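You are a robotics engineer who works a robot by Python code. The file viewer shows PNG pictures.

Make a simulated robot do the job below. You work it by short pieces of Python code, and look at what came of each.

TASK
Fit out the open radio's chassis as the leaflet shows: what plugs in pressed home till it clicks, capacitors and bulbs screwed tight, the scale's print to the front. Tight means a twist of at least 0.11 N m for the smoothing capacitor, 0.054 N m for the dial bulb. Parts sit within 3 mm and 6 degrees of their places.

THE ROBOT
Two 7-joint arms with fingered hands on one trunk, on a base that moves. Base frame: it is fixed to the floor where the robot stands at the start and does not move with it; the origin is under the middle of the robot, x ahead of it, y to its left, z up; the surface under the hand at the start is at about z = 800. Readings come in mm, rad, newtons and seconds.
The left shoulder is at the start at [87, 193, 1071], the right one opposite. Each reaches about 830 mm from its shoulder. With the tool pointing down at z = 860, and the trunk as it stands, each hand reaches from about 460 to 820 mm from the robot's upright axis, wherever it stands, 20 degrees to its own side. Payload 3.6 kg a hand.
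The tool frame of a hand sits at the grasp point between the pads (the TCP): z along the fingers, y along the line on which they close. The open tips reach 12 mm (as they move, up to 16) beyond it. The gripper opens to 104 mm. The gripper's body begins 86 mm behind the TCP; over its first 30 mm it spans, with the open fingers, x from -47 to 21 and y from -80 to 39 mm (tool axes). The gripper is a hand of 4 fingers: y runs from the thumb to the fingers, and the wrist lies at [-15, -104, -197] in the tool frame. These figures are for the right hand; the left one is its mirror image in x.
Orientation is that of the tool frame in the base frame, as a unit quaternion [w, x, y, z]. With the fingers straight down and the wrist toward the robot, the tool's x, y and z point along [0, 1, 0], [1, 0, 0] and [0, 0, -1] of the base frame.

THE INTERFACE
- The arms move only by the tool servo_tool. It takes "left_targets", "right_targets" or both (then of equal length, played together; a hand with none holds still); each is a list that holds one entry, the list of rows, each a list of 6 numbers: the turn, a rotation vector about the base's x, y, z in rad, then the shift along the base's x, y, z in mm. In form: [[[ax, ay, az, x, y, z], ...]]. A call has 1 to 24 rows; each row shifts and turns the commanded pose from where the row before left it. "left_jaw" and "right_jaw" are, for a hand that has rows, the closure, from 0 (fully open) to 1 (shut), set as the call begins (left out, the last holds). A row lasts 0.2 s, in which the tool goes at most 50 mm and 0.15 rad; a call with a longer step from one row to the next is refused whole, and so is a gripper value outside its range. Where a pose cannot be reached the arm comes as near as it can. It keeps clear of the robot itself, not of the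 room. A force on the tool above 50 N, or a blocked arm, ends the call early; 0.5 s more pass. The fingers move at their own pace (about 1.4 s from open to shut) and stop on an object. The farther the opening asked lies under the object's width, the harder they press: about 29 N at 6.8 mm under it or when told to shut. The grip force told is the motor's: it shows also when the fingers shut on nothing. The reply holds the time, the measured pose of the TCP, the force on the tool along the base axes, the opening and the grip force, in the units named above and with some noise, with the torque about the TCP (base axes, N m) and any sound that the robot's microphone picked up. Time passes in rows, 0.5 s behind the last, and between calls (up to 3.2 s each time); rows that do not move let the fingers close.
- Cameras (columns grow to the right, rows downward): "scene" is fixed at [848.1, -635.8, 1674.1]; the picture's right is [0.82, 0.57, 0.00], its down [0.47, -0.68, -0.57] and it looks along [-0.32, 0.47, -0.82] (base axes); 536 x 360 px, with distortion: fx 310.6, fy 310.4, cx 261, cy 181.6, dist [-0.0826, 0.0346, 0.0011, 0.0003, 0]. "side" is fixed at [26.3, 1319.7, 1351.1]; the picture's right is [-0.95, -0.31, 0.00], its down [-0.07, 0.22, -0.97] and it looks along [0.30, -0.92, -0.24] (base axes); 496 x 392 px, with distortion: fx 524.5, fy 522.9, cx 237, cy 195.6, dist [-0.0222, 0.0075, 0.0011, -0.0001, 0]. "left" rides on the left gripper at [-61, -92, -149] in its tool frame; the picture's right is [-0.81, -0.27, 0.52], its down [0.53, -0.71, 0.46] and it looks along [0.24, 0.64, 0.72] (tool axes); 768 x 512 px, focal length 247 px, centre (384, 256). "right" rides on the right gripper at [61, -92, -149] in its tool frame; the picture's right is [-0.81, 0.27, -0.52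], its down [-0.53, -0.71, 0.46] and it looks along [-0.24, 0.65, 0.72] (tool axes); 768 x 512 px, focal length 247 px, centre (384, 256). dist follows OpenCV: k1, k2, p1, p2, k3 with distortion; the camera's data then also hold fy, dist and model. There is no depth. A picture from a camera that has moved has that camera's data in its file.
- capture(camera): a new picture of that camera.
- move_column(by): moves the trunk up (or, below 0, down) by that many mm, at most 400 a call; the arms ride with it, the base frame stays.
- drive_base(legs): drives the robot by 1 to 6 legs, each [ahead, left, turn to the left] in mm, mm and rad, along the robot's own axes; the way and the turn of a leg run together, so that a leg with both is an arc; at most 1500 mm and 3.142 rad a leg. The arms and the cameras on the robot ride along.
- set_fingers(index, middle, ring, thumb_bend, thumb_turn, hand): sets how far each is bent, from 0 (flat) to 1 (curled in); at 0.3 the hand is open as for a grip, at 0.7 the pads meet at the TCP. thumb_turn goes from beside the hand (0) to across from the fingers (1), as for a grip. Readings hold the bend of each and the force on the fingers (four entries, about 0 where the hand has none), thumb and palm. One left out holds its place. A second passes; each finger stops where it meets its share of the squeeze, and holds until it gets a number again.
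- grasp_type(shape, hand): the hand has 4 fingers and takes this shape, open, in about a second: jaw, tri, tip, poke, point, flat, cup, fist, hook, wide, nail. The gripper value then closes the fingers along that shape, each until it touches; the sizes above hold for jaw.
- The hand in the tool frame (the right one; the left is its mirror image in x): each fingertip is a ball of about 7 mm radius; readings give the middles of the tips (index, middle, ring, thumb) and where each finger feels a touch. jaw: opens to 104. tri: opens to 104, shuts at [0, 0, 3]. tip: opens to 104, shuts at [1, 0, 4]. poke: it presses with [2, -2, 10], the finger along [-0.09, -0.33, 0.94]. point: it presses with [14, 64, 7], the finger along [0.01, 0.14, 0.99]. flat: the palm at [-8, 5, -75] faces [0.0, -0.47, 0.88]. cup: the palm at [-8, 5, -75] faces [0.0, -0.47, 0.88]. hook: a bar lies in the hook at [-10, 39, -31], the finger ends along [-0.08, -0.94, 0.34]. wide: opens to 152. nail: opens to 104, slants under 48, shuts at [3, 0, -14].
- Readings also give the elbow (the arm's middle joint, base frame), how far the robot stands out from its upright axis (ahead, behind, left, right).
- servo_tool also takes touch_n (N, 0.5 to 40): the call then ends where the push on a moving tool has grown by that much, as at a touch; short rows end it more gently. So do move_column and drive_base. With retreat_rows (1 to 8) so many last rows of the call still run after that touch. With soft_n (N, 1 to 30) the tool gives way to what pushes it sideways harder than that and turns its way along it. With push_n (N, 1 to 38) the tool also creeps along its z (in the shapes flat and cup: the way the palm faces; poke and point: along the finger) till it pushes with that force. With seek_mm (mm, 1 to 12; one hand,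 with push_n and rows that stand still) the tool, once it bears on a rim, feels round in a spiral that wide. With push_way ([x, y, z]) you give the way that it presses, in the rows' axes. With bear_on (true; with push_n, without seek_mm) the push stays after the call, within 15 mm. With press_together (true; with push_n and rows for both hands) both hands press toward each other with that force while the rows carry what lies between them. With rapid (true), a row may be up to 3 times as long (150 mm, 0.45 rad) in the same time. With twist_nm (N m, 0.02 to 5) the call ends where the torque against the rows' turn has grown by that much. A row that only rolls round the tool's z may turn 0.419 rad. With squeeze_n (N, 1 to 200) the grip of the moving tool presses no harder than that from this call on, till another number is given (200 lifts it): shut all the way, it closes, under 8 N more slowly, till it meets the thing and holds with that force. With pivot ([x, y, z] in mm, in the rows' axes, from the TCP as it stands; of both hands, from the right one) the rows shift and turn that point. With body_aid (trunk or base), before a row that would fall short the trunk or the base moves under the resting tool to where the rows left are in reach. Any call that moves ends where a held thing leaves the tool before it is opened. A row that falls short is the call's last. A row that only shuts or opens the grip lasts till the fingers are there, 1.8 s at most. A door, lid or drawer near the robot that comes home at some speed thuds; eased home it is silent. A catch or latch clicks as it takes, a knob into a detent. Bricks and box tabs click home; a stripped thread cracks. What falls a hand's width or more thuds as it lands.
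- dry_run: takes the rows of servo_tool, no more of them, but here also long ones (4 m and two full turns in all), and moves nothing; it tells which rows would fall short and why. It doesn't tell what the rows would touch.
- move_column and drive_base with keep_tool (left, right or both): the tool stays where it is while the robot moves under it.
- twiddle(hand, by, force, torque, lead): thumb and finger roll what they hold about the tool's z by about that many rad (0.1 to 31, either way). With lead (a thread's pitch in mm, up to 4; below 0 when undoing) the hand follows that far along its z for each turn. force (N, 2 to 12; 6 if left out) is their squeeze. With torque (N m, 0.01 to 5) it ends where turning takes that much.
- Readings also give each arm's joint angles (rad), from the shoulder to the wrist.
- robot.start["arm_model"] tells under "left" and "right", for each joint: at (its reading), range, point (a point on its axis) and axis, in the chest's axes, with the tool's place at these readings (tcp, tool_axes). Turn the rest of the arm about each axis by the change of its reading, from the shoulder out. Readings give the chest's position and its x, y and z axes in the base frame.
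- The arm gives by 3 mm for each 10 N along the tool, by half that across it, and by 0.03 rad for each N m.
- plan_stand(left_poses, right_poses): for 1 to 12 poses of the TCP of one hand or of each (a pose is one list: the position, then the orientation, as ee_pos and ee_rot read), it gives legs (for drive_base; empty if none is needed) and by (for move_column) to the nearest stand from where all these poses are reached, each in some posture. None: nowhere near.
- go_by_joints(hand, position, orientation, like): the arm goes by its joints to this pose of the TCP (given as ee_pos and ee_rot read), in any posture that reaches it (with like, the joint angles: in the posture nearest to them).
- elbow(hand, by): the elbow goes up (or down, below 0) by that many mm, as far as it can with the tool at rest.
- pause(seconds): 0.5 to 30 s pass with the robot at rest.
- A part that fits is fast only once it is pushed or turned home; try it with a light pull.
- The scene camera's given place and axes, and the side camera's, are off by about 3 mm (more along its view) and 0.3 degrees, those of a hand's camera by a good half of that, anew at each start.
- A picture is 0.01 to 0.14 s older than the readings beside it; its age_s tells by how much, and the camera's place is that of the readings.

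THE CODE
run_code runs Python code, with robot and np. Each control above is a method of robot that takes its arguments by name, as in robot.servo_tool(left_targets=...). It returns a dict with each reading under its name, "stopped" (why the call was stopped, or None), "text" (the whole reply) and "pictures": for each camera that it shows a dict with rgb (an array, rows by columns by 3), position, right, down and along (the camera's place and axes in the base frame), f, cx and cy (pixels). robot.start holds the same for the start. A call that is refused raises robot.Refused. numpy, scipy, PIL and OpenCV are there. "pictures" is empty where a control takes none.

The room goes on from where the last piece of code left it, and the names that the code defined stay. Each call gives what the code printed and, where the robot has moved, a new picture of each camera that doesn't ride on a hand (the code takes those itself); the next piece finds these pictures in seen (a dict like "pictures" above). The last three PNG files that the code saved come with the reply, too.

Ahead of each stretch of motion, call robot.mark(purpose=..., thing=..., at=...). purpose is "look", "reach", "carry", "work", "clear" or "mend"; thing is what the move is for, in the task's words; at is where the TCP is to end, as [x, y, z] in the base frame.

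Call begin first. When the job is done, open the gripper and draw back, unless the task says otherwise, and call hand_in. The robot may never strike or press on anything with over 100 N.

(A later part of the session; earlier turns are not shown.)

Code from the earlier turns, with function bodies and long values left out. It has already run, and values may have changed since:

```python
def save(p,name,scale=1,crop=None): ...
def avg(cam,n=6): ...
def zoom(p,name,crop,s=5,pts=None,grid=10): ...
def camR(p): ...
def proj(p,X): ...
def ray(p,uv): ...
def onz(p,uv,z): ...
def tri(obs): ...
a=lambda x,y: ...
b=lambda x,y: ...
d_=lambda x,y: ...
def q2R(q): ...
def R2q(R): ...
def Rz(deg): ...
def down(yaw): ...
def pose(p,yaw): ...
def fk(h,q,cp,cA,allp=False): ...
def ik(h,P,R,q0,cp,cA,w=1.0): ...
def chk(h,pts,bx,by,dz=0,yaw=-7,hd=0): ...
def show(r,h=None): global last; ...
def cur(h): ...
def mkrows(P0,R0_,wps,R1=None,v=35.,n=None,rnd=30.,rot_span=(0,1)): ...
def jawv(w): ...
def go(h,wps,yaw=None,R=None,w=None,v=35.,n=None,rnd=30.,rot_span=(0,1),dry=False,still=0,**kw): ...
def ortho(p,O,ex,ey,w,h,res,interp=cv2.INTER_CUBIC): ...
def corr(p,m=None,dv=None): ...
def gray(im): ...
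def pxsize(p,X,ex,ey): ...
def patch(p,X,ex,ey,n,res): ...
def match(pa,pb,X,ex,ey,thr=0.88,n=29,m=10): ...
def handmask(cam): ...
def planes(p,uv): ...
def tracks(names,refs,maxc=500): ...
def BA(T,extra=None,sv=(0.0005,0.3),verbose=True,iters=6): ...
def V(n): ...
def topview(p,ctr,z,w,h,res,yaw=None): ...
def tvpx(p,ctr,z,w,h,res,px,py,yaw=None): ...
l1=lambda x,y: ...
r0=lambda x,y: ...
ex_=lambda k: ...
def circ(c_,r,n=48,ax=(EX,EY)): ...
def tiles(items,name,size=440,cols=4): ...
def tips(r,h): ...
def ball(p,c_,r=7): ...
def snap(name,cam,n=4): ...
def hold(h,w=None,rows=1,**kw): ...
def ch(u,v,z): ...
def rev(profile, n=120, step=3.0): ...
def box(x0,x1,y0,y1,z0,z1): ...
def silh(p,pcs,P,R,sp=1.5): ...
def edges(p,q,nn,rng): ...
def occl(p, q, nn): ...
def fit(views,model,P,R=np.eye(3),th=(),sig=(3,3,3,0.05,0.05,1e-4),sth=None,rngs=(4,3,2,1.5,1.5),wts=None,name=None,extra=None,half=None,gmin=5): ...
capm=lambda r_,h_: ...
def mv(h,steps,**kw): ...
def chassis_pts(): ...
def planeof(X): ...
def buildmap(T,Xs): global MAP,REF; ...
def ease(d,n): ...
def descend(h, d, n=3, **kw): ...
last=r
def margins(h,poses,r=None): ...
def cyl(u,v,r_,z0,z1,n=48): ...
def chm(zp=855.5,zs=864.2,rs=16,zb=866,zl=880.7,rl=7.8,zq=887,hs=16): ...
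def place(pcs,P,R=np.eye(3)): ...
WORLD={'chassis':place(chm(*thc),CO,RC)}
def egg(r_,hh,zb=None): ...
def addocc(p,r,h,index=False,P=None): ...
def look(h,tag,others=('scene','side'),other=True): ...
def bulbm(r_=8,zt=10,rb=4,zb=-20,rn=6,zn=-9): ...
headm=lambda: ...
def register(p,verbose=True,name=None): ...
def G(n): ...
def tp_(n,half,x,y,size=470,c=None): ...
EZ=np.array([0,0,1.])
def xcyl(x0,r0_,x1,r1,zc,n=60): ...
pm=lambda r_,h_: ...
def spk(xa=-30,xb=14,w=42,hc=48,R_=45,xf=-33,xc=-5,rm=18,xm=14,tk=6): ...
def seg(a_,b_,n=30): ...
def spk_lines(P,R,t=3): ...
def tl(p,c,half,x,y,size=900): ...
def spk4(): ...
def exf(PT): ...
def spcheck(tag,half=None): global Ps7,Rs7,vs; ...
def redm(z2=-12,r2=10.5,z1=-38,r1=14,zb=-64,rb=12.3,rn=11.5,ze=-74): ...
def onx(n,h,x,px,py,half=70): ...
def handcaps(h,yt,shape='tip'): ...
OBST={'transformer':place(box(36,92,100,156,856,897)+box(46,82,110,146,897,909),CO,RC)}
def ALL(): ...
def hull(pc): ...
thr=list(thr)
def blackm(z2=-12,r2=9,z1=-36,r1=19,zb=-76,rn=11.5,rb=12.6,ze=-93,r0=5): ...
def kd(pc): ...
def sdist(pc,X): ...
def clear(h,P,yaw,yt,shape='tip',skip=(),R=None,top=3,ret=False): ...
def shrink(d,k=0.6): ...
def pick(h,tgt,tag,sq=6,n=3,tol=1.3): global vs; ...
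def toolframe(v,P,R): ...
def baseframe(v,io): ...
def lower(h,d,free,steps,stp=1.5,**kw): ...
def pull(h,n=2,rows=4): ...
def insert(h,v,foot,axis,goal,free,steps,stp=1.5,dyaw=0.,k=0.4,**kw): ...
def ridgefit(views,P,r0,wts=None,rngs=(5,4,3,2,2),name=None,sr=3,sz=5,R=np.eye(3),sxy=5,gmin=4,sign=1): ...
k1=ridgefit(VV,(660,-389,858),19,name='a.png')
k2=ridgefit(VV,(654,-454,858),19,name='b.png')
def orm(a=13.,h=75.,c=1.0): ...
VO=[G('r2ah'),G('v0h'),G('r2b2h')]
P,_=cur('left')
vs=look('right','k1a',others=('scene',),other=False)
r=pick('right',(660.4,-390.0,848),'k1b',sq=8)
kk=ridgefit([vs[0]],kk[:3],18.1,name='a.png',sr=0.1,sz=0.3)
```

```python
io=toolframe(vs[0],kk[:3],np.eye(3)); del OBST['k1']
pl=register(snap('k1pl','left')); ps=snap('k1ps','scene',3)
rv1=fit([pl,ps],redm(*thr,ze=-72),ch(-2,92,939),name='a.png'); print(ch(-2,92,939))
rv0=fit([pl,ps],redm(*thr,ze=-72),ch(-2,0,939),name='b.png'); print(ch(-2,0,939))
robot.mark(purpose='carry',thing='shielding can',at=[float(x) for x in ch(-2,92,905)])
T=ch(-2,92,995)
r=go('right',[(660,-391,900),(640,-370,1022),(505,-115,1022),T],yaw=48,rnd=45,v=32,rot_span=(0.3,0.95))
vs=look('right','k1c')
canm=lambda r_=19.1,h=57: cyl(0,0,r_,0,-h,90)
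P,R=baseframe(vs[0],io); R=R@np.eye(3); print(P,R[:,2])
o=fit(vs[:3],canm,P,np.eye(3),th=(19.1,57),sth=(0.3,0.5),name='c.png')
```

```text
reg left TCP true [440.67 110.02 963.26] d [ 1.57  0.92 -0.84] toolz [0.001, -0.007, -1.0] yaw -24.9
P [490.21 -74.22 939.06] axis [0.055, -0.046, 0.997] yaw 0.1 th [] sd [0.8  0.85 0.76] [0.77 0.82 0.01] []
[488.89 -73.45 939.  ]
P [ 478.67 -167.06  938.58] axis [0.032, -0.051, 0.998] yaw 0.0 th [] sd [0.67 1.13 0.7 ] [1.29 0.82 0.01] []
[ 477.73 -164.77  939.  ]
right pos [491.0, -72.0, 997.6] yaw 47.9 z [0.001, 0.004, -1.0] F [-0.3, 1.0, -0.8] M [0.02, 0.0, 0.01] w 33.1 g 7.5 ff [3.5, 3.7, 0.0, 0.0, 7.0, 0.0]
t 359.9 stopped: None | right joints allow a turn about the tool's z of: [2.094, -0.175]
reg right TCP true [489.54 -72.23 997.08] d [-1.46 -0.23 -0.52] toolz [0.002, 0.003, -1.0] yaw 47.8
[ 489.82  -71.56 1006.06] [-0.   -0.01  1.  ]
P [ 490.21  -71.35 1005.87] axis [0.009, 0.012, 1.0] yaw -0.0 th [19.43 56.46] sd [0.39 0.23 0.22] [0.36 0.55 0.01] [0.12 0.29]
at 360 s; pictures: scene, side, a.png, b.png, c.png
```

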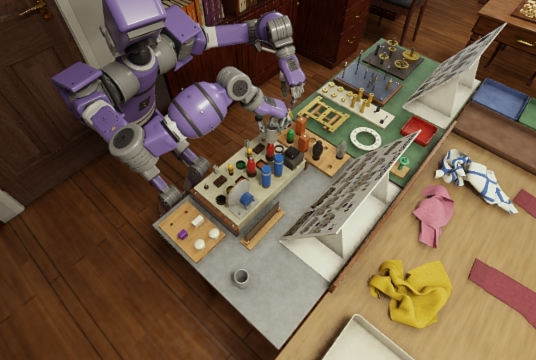

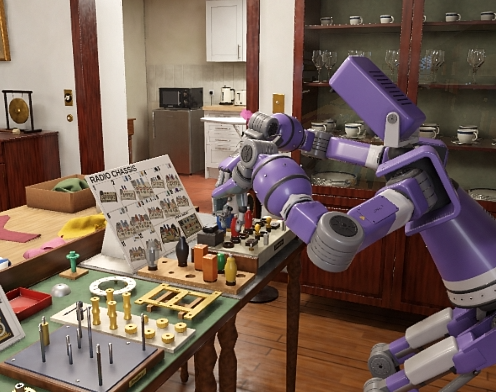

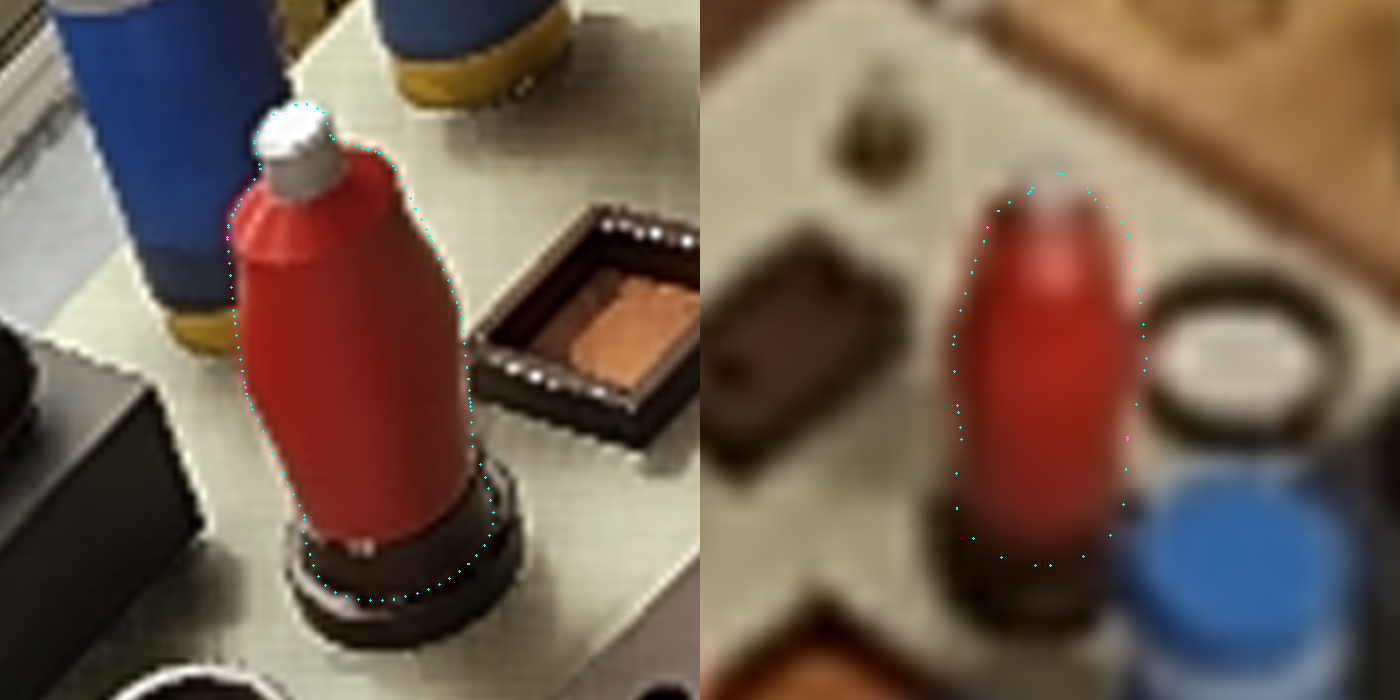

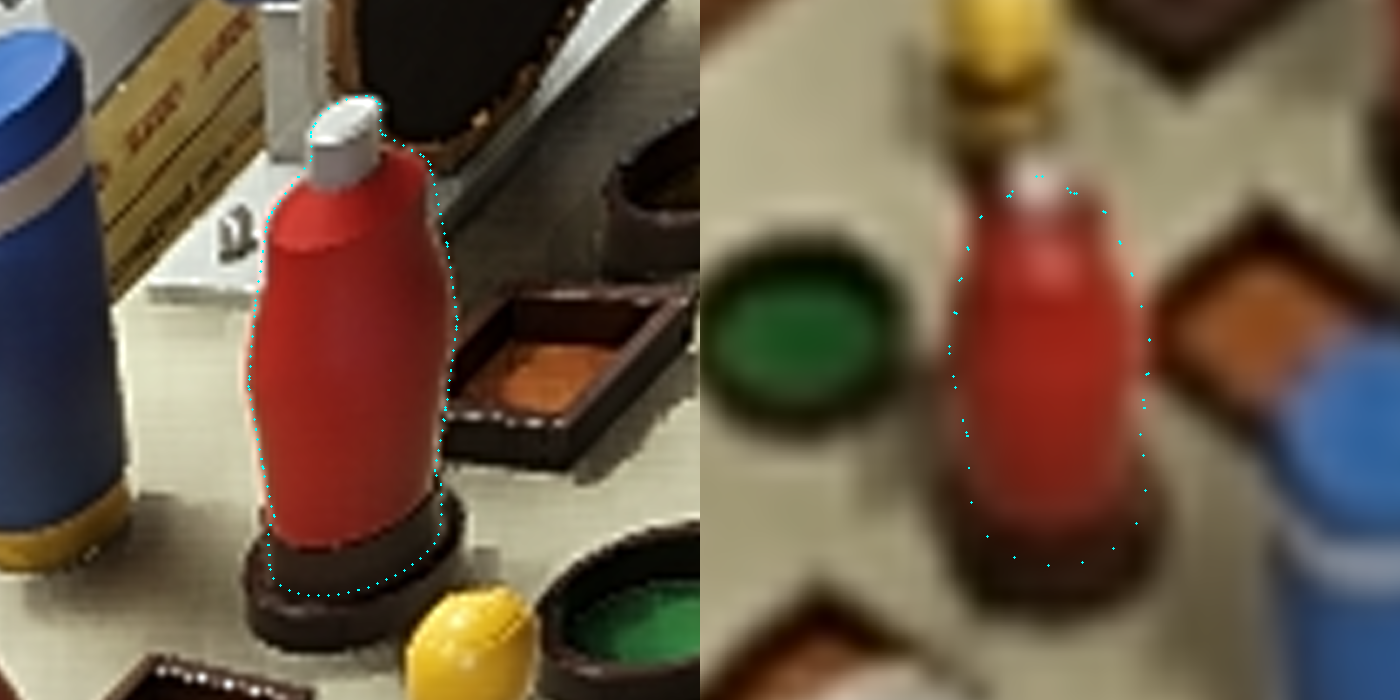

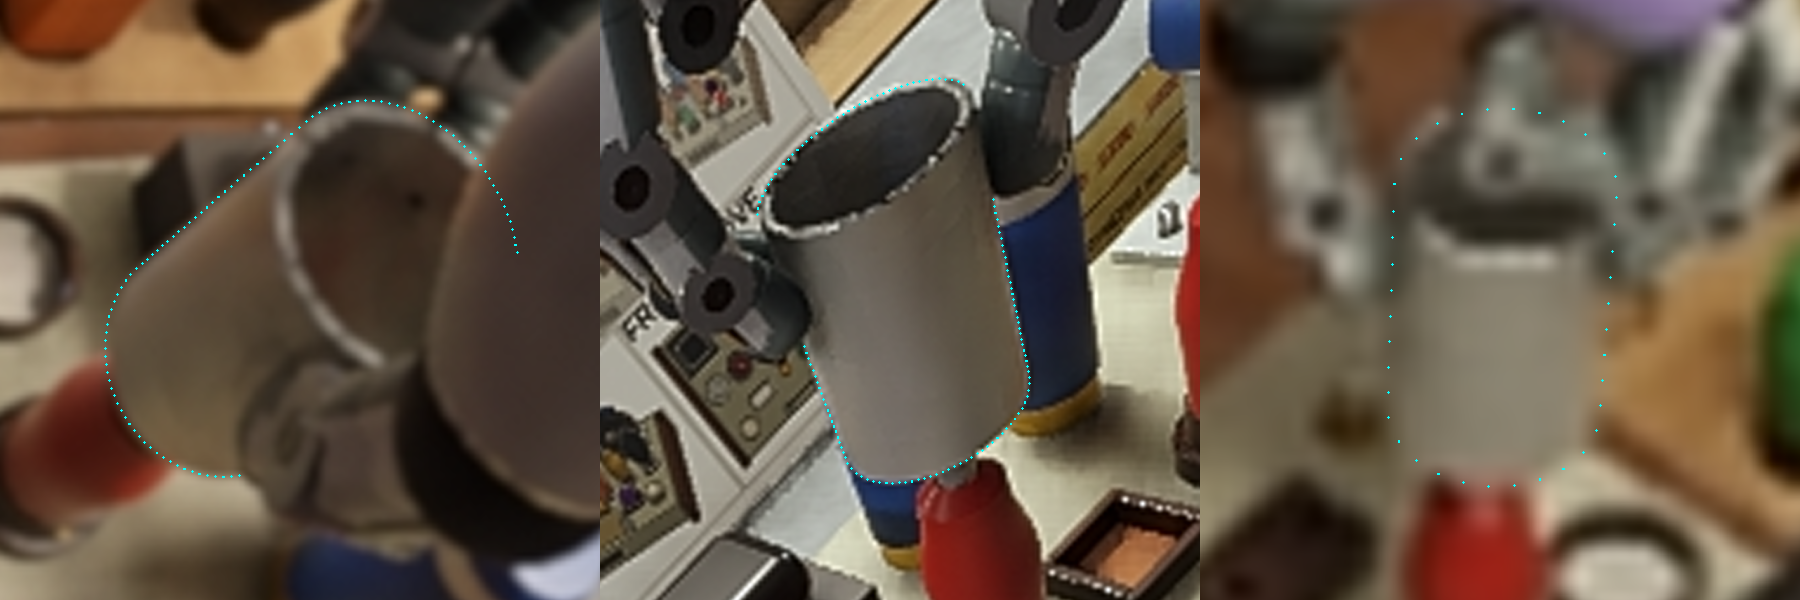

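```python
rv1=fit([vs[0],pl,ps],redm(*thr,ze=-72),ch(-2,92,939),wts=[1,1,0.5]); 
P,R,_=o; foot=P-R[:,2]*56.7; goal=ch(-2,92,856.5); d=shrink(np.r_[(goal-foot)[:2],0],0.4); print(foot,d)
rows=[(d[0]*0.6,d[1]*0.6,-3),(d[0]*0.4,d[1]*0.4,-5)]+[(0,0,-5)]*13+[(0,0,-3)]
r=mv('right',rows,touch_n=3)
vs=look('right','k1d')
io=toolframe(G('k1ch'),P,R); P,R=baseframe(vs[0],io); print(P,R[:,2])
o=fit(vs[:3],canm(19.35,56.6),P,R,name='c.png',wts=[1,1,0.4])
print('foot',o[0]-o[1][:,2]*56.6,goal)
```

```text
P [490.91 -74.88 938.54] axis [0.066, -0.055, 0.996] yaw 0.1 th [] sd [0.42 0.39 0.38] [0.48 0.58 0.01] []
[489.71 -72.03 949.18] [-0.62 -1.07  0.  ]
right pos [489.4, -71.2, 919.9] yaw 47.9 z [0.001, 0.004, -1.0] F [0.4, 0.2, 0.3] M [0.02, 0.02, 0.0] w 33.1 g 8.0 ff [3.6, 3.4, 0.1, 0.0, 6.6, 0.0]
t 363.5 stopped: None | right joints allow a turn about the tool's z of: [2.094, -0.175]
reg right TCP true [488.82 -72.85 921.  ] d [-0.58 -1.65  1.1 ] toolz [0.002, 0.004, -1.0] yaw 47.8
[489.48 -71.99 929.79] [0.01 0.01 1.  ]
P [489.06 -71.5  929.61] axis [0.004, 0.026, 1.0] yaw -0.0 th [] sd [0.41 0.23 0.31] [0.5  0.57 0.01] []
foot [488.81 -73.   873.03] [488.89 -73.45 856.5 ]
at 364 s; pictures: scene, side, c.png
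```

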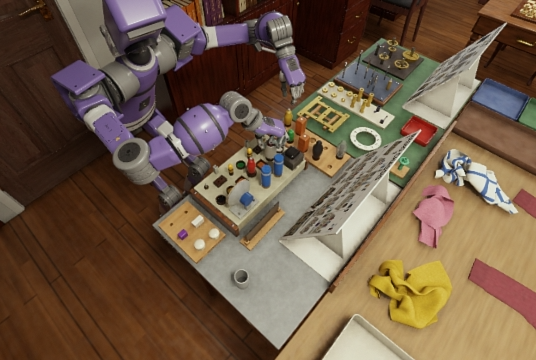

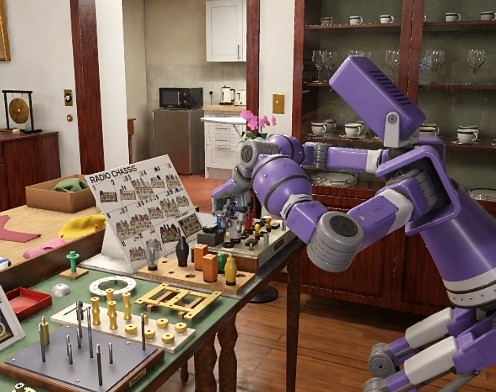

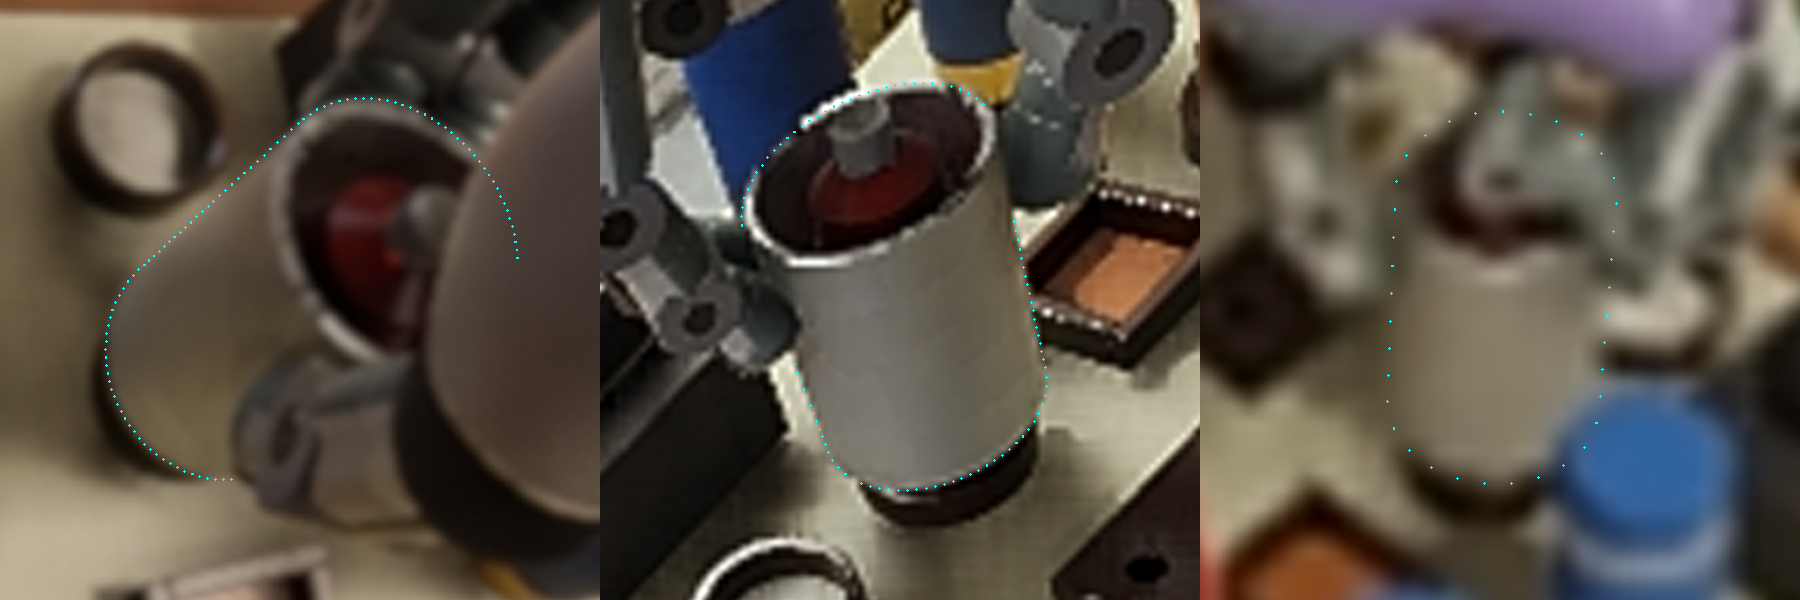

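```python
robot.mark(purpose='work',thing='shielding can',at=[float(x) for x in ch(-2,92,904)])
z0=last['right_ee_pos'][2]
r=mv('right',[(0,0,-2.5),(0,0,-2.5)]+[(0,0,-1.5)]*11,touch_n=3.5)
print('sank',z0-r['right_ee_pos'][2])
vs=look('right','k1e')
P,R=baseframe(vs[0],io); print(P,R[:,2])
o=fit(vs[:3],canm(19.35,56.6),P,R,name='c.png',wts=[1,1,0.4])
print('foot',o[0]-o[1][:,2]*56.6,goal)
```

```text
right pos [488.7, -73.9, 902.6] yaw 47.7 z [0.001, 0.004, -1.0] F [0.6, 0.3, 2.0] M [-0.03, 0.01, -0.03] w 30.9 g 7.9 ff [3.7, 3.8, 0.0, 0.0, 7.2, 0.1]
t 366.7 stopped: stopped in row 13 (right hand): the force on the tool changed by as much as was asked; the commanded pose now lies on the row's line, as far along as the tool got | right joints allow a turn about the tool's z of: [2.094, -0.175] / stopped in row 13 (right hand): the force on the tool changed by as much as was asked; the commanded pose now lies on the row's line, as far along as the tool got
sank 17.299999999999955
reg right TCP true [488.55 -74.18 904.43] d [-0.15 -0.28  1.83] toolz [0.0, 0.004, -1.0] yaw 47.8
[489.23 -73.31 913.22] [0.01 0.01 1.  ]
P [490.27 -73.29 913.03] axis [0.033, 0.013, 0.999] yaw -0.0 th [] sd [0.41 0.22 0.33] [0.41 0.66 0.01] []
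foot [488.4  -74.02 856.47] [488.89 -73.45 856.5 ]
at 367 s; pictures: scene, side, c.png
```

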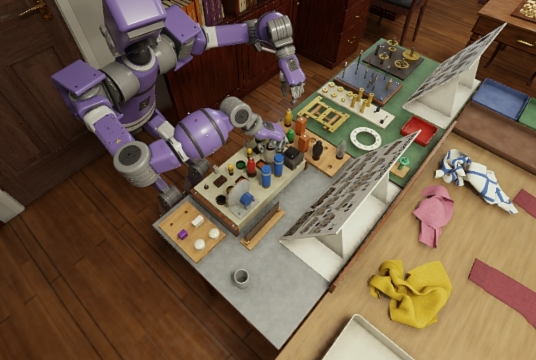

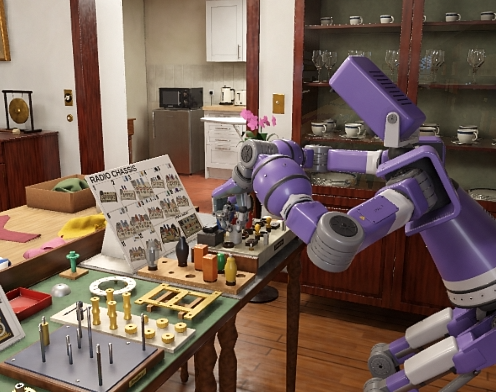

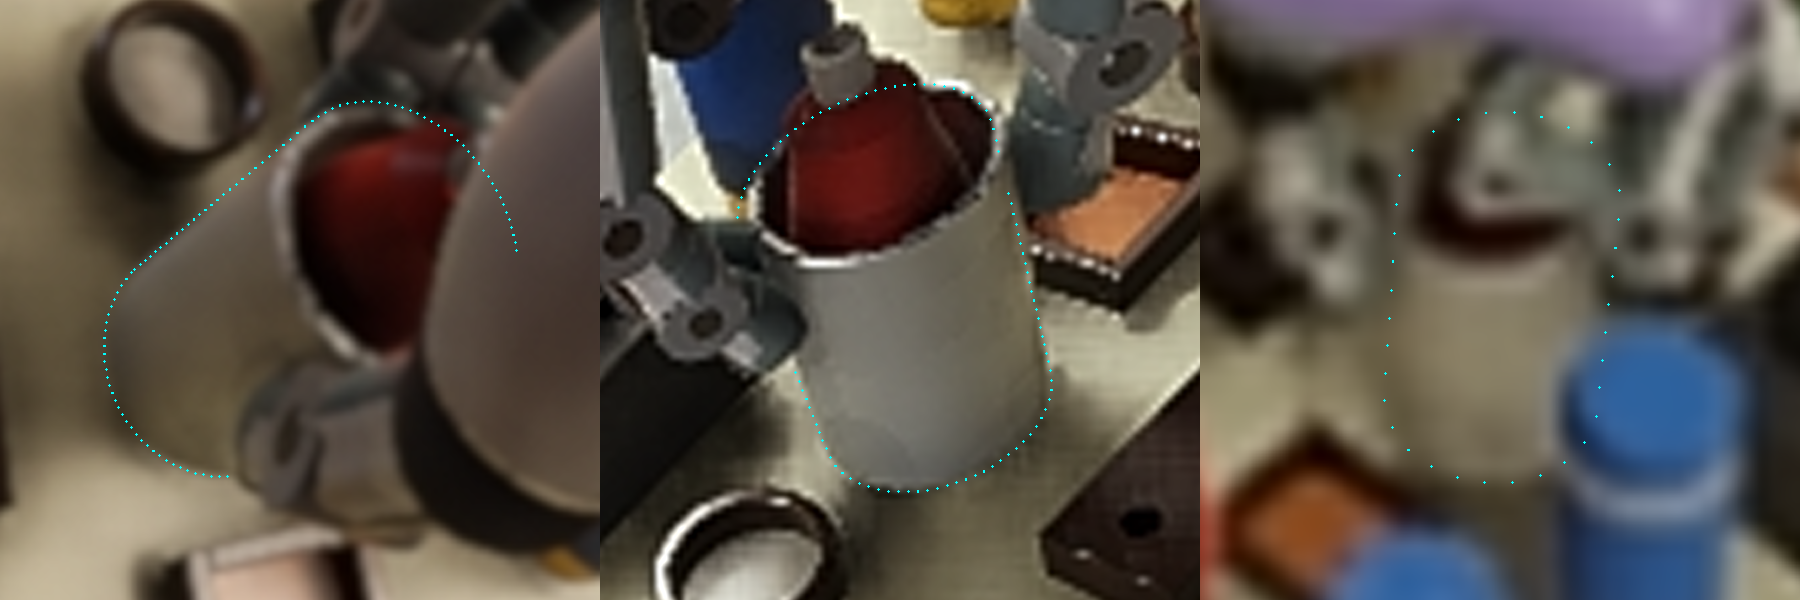

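```python
z0=last['right_ee_pos'][2]
r=mv('right',[(0,0,0)]*5,push_n=6)
print('sank',z0-r['right_ee_pos'][2])
vs=look('right','k1f',others=())
o=fit(vs[:2],canm(19.35,56.6),o[0],np.eye(3),name='c.png')
print('foot',o[0]-o[1][:,2]*56.6,goal)
```

```text
right pos [489.5, -73.6, 902.0] yaw 47.9 z [-0.001, 0.003, -1.0] F [-0.3, 0.0, 4.9] M [-0.01, 0.0, 0.04] w 31.5 g 7.8 ff [3.9, 3.9, 0.1, 0.1, 7.6, 0.1]
t 368.2 stopped: None | right joints allow a turn about the tool's z of: [2.094, -0.175]
sank 0.6000000000000227
reg right TCP true [488.9  -74.16 903.4 ] d [-0.6  -0.56  1.4 ] toolz [-0.003, 0.002, -1.0] yaw 47.8
P [490.63 -73.01 913.1 ] axis [0.038, 0.017, 0.999] yaw -0.0 th [] sd [0.44 0.22 0.32] [0.4  0.66 0.01] []
foot [488.49 -73.98 856.55] [488.89 -73.45 856.5 ]
at 368 s; pictures: scene, side, c.png
```

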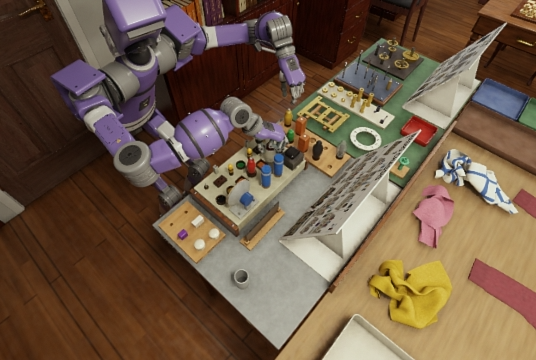

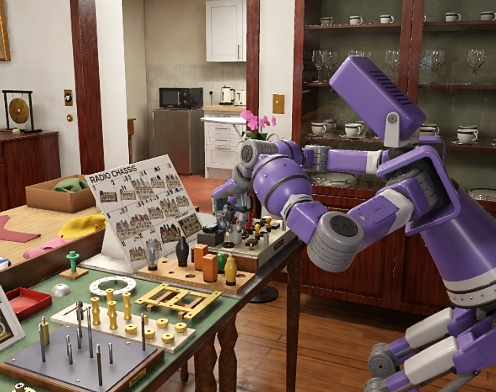

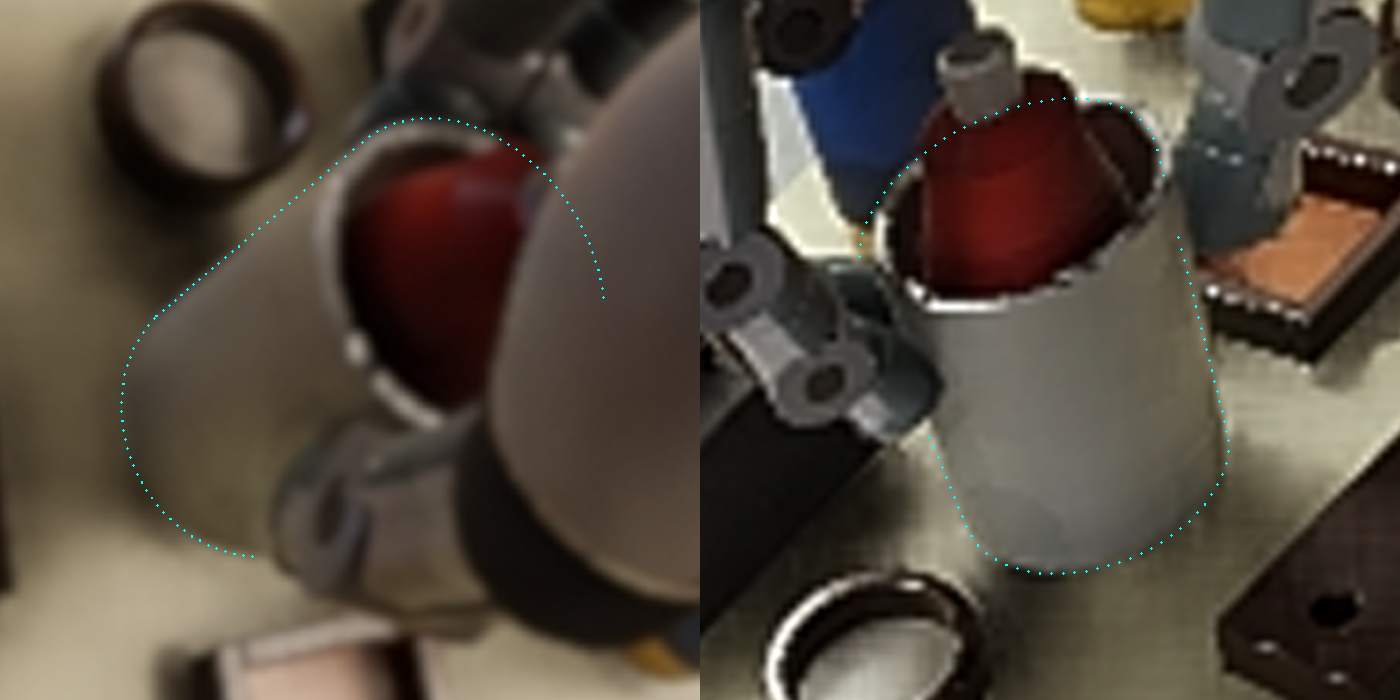

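```python
robot.mark(purpose='clear',thing='shielding can',at=[489,-74,975])
r=hold('right',w=46)
WORLD['can1']=cyl(*ch(-2,92,0)[:2],19.2,856.5,913.2)
robot.mark(purpose='reach',thing='shielding can',at=[655,-454,848])
P,_=cur('right')
r=go('right',[P+[0,0,85],(560,-250,995),(645,-445,945),(655.2,-454.5,875)],yaw=-5,rnd=35,v=38,rot_span=(0.15,0.75))
vs=look('right','k2a',others=('scene',),other=False)
kk=ridgefit([vs[0]],np.r_[k2[:2],857.5],18.1,name='a.png',sr=0.1,sz=0.3)
print(kk[:3]-vs[0]['tcp'])
```

```text
right pos [489.5, -73.7, 901.9] yaw 47.9 z [-0.005, -0.002, -1.0] F [-0.1, -0.3, 0.3] M [-0.04, 0.02, -0.02] w 45.6 g 0.1 ff [0.0, 0.1, 0.1, 0.0, 0.1, 0.0]
t 369.9 stopped: None | right joints allow a turn about the tool's z of: [2.094, -0.175]
right pos [654.5, -456.6, 870.4] yaw -4.9 z [0.004, 0.001, -1.0] F [0.0, -0.1, -0.4] M [-0.04, 0.0, -0.01] w 45.7 g 0.0 ff [0.1, 0.0, 0.1, 0.0, 0.0, 0.0]
t 374.1 stopped: None | right joints allow a turn about the tool's z of: [1.047, -0.175]
reg right TCP true [ 655.61 -453.58  871.6 ] d [1.11 3.02 1.2 ] toolz [0.002, 0.002, -1.0] yaw -4.8
rim [ 656.44 -452.83  857.51   18.11] sd [0.29 0.24 0.3  0.09]
[  0.83   0.75 -14.09]
at 374 s; pictures: scene, side, a.png
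```

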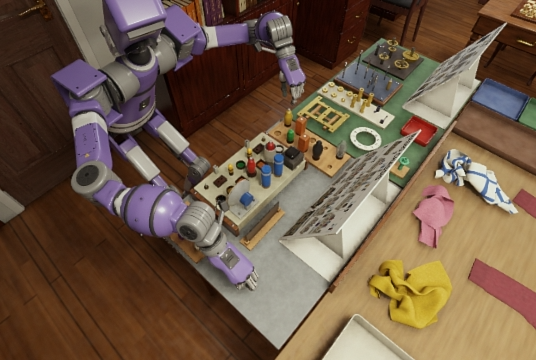

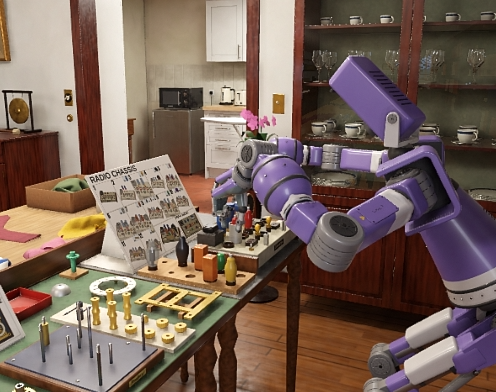

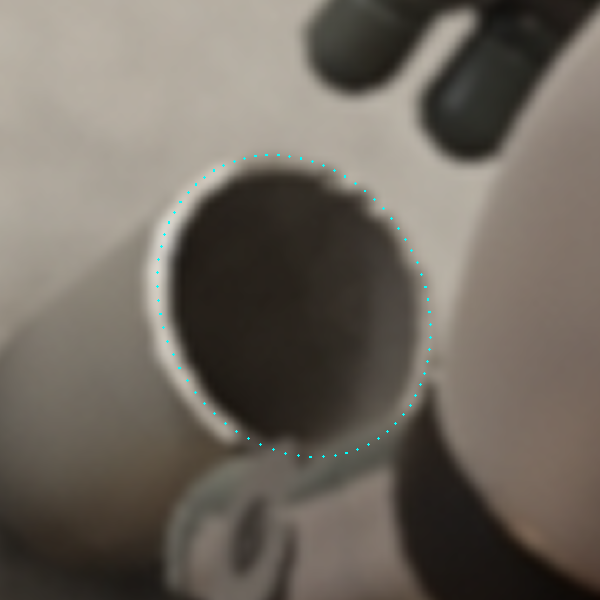

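```python
tgt=np.array([kk[0]-0.7,kk[1],848.5])
r=descend('right',shrink(tgt-vs[0]['tcp']),n=3,w=51)
vs=look('right','k2b1',others=(),other=False); d=tgt-vs[0]['tcp']; print('left over',d)
assert np.linalg.norm(d[:2])<2.2
r=hold('right',w=0,squeeze_n=8); print(r['right_fingertips'])
vs=look('right','k2b2',others=(),other=False)
kk=ridgefit([vs[0]],kk[:3],18.1,name='a.png',sr=0.1,sz=0.3)
io=toolframe(vs[0],kk[:3],np.eye(3)); print(io[0]); del OBST['k2']
assert 28<r['right_width']<37
robot.mark(purpose='carry',thing='shielding can',at=[float(x) for x in ch(-2,0,905)])
T=ch(-2,0,994)+[-1,-1,0]
P,_=cur('right')
r=go('right',[P+[0,0,50],(625,-420,1020),(495,-200,1020),T],yaw=48,rnd=45,v=32,rot_span=(0.3,0.95))
vs=look('right','k2c')
P,R=baseframe(vs[0],io); print(P,R[:,2])
o=fit(vs[:3],canm(19.35,56.6),P,np.eye(3),name='c.png',wts=[1,1,0.4]); goal=ch(-2,0,856.5)
print('foot',o[0]-o[1][:,2]*56.6,goal)
```

```text
right pos [655.0, -454.7, 848.8] yaw -4.9 z [0.004, 0.001, -1.0] F [0.5, 0.4, 0.1] M [-0.01, -0.05, 0.0] w 51.5 g 0.0 ff [0.0, 0.0, 0.1, 0.0, 0.0, 0.0]
t 375.0 stopped: None | right joints allow a turn about the tool's z of: [1.047, -0.175]
reg right TCP true [ 653.94 -454.26  850.4 ] d [-1.06  0.44  1.6 ] toolz [0.003, 0.001, -1.0] yaw -4.8
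left over [ 1.81  1.42 -1.9 ]
Traceback (most recent call last):
  File "code100", line 4, in <module>
    assert np.linalg.norm(d[:2])<2.2
           ^^^^^^^^^^^^^^^^^^^^^^^^^
AssertionError
at 375 s; pictures: scene, side
```

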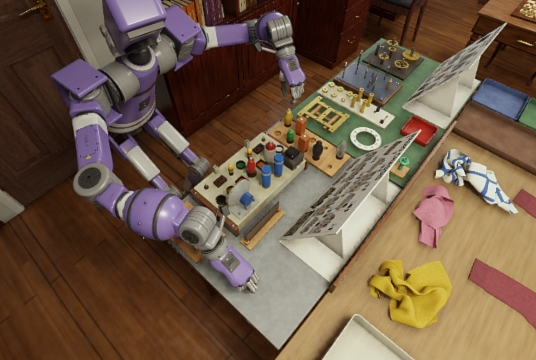

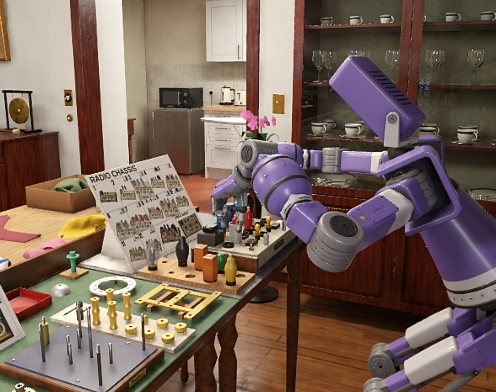

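```python
kk=ridgefit([vs[0]],np.r_[kk[:2],857.5],18.1,name='a.png',sr=0.1,sz=0.3)
print(kk[:3]-vs[0]['tcp'])
```

```text
rim [ 655.57 -454.42  857.53   18.12] sd [0.27 0.25 0.3  0.09]
[ 1.63 -0.16  7.13]
at 375 s; pictures: a.png
```

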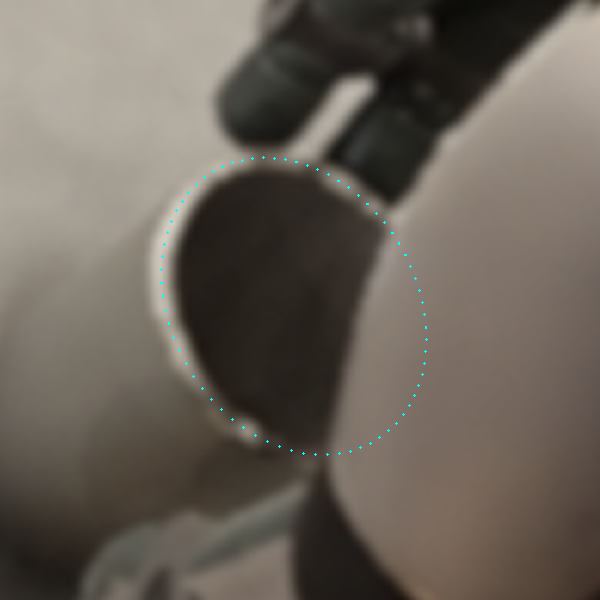

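```python
r=hold('right',w=0,squeeze_n=8); print(r['right_fingertips'])
vs=look('right','k2b2',others=(),other=False)
kk=ridgefit([vs[0]],kk[:3],18.1,name='a.png',sr=0.1,sz=0.3)
io=toolframe(vs[0],kk[:3],np.eye(3)); print(io[0]); del OBST['k2']
assert 28<r['right_width']<37
robot.mark(purpose='carry',thing='shielding can',at=[float(x) for x in ch(-2,0,906)])
T=ch(-2,0,995)+[-1,-1,0]
P,_=cur('right')
r=go('right',[P+[0,0,50],(625,-420,1022),(495,-200,1022),T],yaw=48,rnd=45,v=32,rot_span=(0.3,0.95))
vs=look('right','k2c')
P,R=baseframe(vs[0],io); print(P,R[:,2])
o=fit(vs[:3],canm(19.35,56.6),P,np.eye(3),name='c.png',wts=[1,1,0.4]); goal=ch(-2,0,856.5)
print('foot',o[0]-o[1][:,2]*56.6,goal)
```

```text
right pos [655.0, -454.8, 848.9] yaw -4.9 z [0.004, 0.001, -1.0] F [1.3, -0.1, 0.4] M [0.05, 0.01, 0.0] w 33.9 g 8.1 ff [2.3, 0.5, 0.0, 0.0, 2.7, 0.0]
t 376.3 stopped: None | right joints allow a turn about the tool's z of: [1.047, -0.175]
[[9.1, 21.9, 4.2], [-9.4, 21.1, 1.9], [-24.6, -6.8, -55.5], [0.1, -27.0, 3.3]]
reg right TCP true [ 654.   -454.32  850.55] d [-1.    0.48  1.65] toolz [0.003, 0.0, -1.0] yaw -4.8
rim [ 654.01 -454.5   857.56   18.13] sd [0.27 0.24 0.3  0.09]
[-0.17  0.04 -7.  ]
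right pos [476.1, -164.7, 994.0] yaw 47.9 z [-0.0, 0.004, -1.0] F [0.3, 0.5, -1.0] M [0.02, 0.0, -0.05] w 30.5 g 8.2 ff [4.3, 3.0, 0.0, 0.0, 7.0, 0.1]
t 380.8 stopped: None | right joints allow a turn about the tool's z of: [2.793, 0.0]
reg right TCP true [ 476.29 -165.18  994.52] d [ 0.19 -0.48  0.52] toolz [0.003, 0.004, -1.0] yaw 47.9
[ 476.42 -165.29 1001.52] [-0. -0.  1.]
P [ 475.81 -164.27 1002.17] axis [-0.019, 0.038, 0.999] yaw 0.0 th [] sd [0.33 0.21 0.18] [0.4  0.44 0.01] []
foot [ 476.9  -166.42  945.62] [ 477.73 -164.77  856.5 ]
at 381 s; pictures: scene, side, a.png, c.png
```

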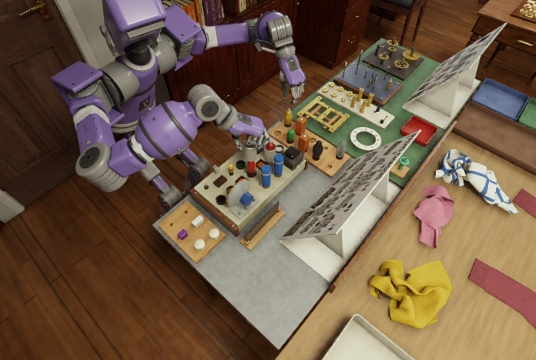

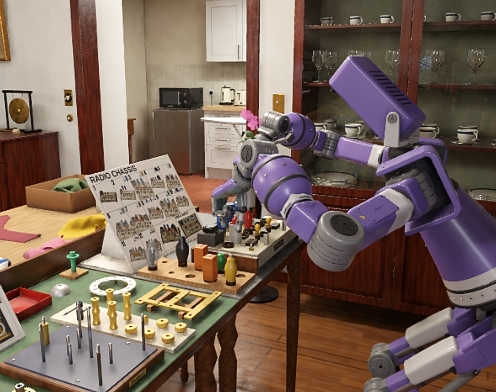

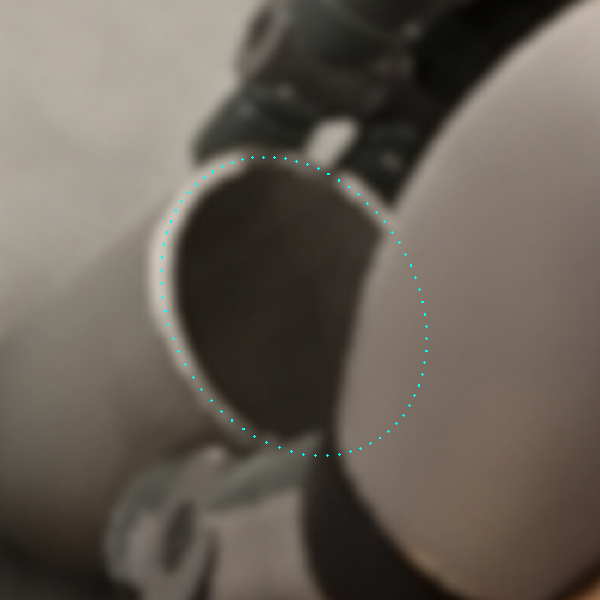

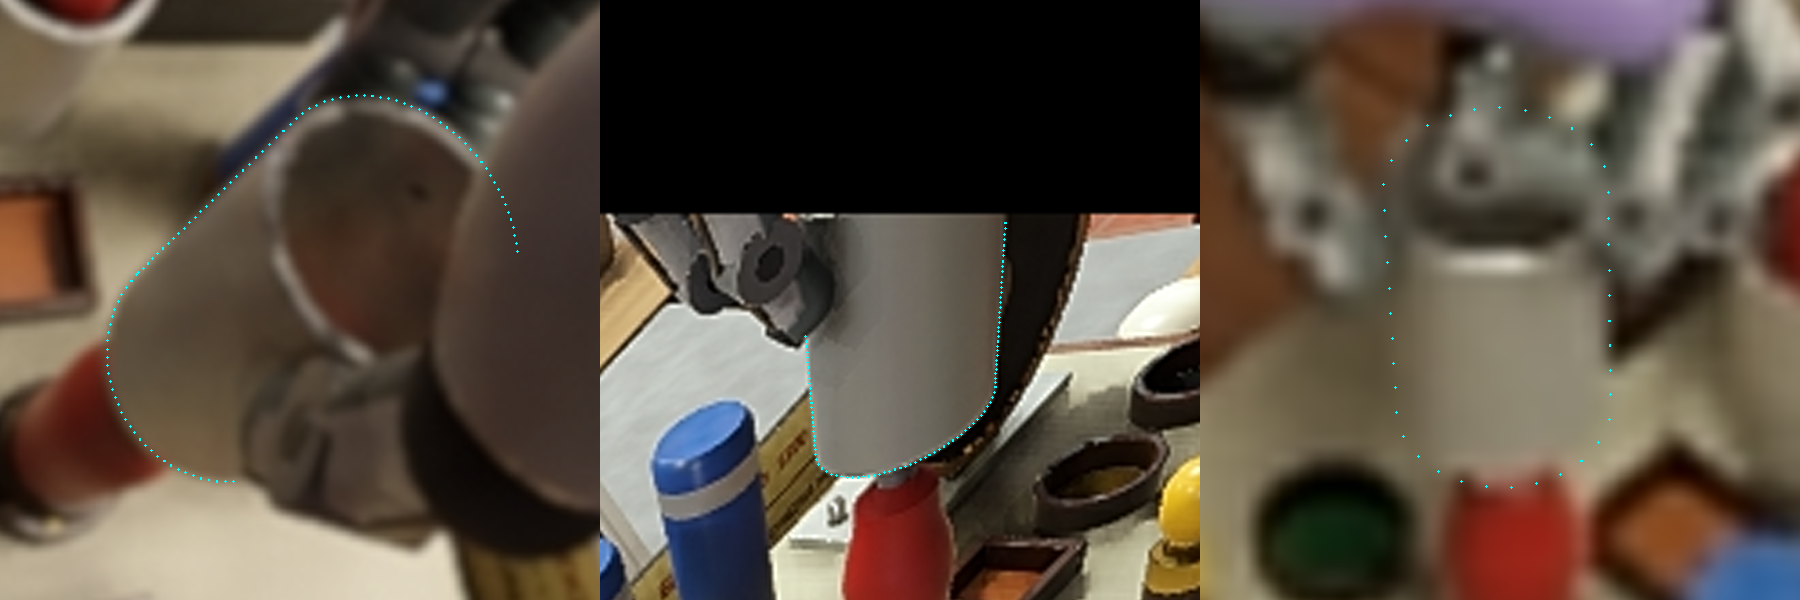

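```python
P,R,_=o; foot=P-R[:,2]*56.6; d=shrink(np.r_[(goal-foot)[:2],0],0.4); rv=np.cross(R[:,2],EZ)*0.8+[0,0,-0.04]
io=toolframe(vs[0],P,R)
rows=[np.r_[rv*0.6,d[0]*0.6,d[1]*0.6,-3],np.r_[rv*0.4,d[0]*0.4,d[1]*0.4,-4]]+[(0,0,-5)]*12+[(0,0,-3)]
r=mv('right',rows,touch_n=3,pivot=[float(x) for x in foot-vs[0]['tcp']])
vs=look('right','k2d')
P,R=baseframe(vs[0],io); print(P,R[:,2],P-R[:,2]*56.6)
o=fit(vs[:3],canm(19.35,56.6),P,R,name='c.png',wts=[1,1,0.4])
print('foot',o[0]-o[1][:,2]*56.6,goal)
```

```text
right pos [479.1, -164.8, 925.3] yaw 45.7 z [-0.017, 0.028, -0.999] F [0.6, 0.7, -0.7] M [0.0, -0.01, -0.02] w 30.9 g 8.2 ff [5.1, 2.1, 0.0, 0.1, 7.2, 0.1]
t 384.2 stopped: None | right joints allow a turn about the tool's z of: [2.967, -0.175]
reg right TCP true [ 477.91 -165.37  925.57] d [-1.19 -0.57  0.27] toolz [-0.015, 0.029, -0.999] yaw 45.7
[ 477.61 -164.64  933.25] [0.   0.01 1.  ] [ 477.61 -165.39  876.65]
P [ 478.16 -165.07  932.85] axis [0.03, -0.006, 1.0] yaw -2.2 th [] sd [0.46 0.34 0.23] [0.59 0.64 0.01] []
foot [ 476.45 -164.72  876.27] [ 477.73 -164.77  856.5 ]
at 384 s; pictures: scene, side, c.png
```

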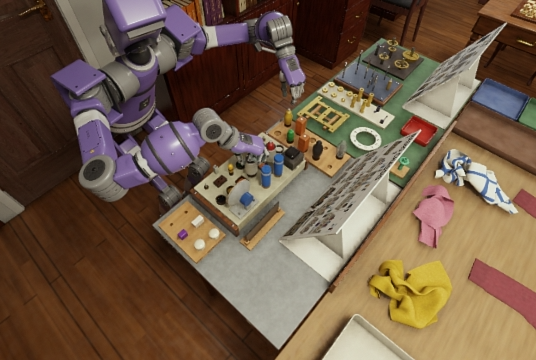

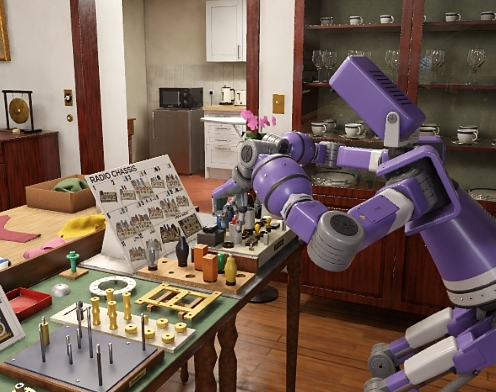

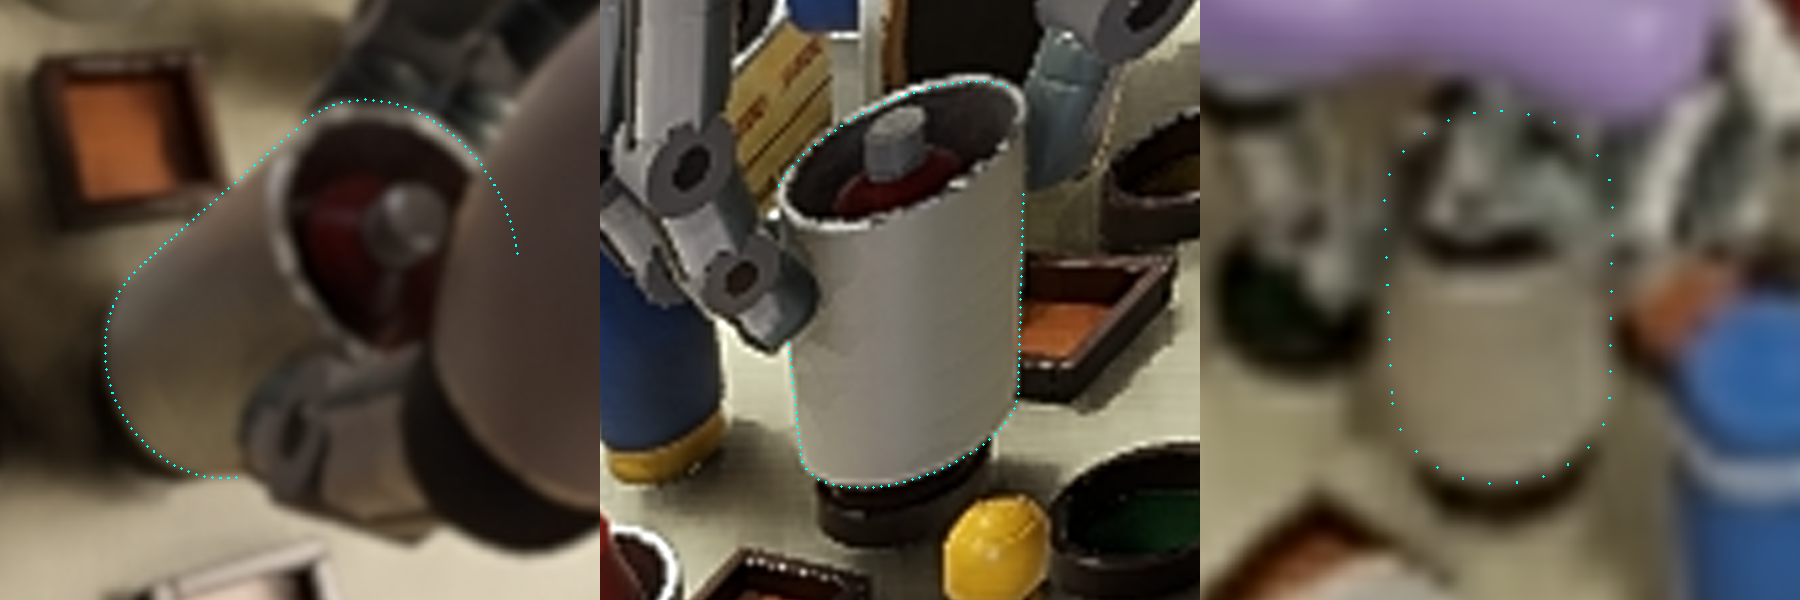

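```python
robot.mark(purpose='work',thing='shielding can',at=[float(x) for x in ch(-2,0,906)])
z0=last['right_ee_pos'][2]
r=mv('right',[(0.3,0,-3),(0.1,0,-3),(0,0,-2.5)]+[(0,0,-1.5)]*11,touch_n=4.5)
print('sank',z0-r['right_ee_pos'][2])
vs=look('right','k2e')
P,R=baseframe(vs[0],io); print(P,R[:,2])
o=fit(vs[:3],canm(19.35,56.6),P,R,name='c.png',wts=[1,1,0.4])
print('foot',o[0]-o[1][:,2]*56.6,goal)
```

```text
right pos [478.1, -164.5, 904.9] yaw 45.7 z [-0.017, 0.028, -0.999] F [0.8, 1.3, 1.5] M [-0.01, 0.01, -0.02] w 31.3 g 8.0 ff [5.5, 2.5, 0.0, 0.1, 7.8, 0.0]
t 387.6 stopped: stopped in row 14 (right hand): the force on the tool changed by as much as was asked; the commanded pose now lies on the row's line, as far along as the tool got | right joints allow a turn about the tool's z of: [3.142, -0.175] / stopped in row 14 (right hand): the force on the tool changed by as much as was asked; the commanded pose now lies on the row's line, as far along as the tool got
sank 20.399999999999977
reg right TCP true [ 478.34 -165.24  905.42] d [ 0.24 -0.74  0.52] toolz [-0.016, 0.028, -0.999] yaw 45.6
[ 478.05 -164.5   913.09] [0.   0.01 1.  ]
P [ 477.55 -164.81  913.31] axis [-0.007, 0.004, 1.0] yaw -2.3 th [] sd [0.41 0.28 0.29] [0.5  0.64 0.01] []
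foot [ 477.93 -165.04  856.71] [ 477.73 -164.77  856.5 ]
at 388 s; pictures: scene, side, c.png
```

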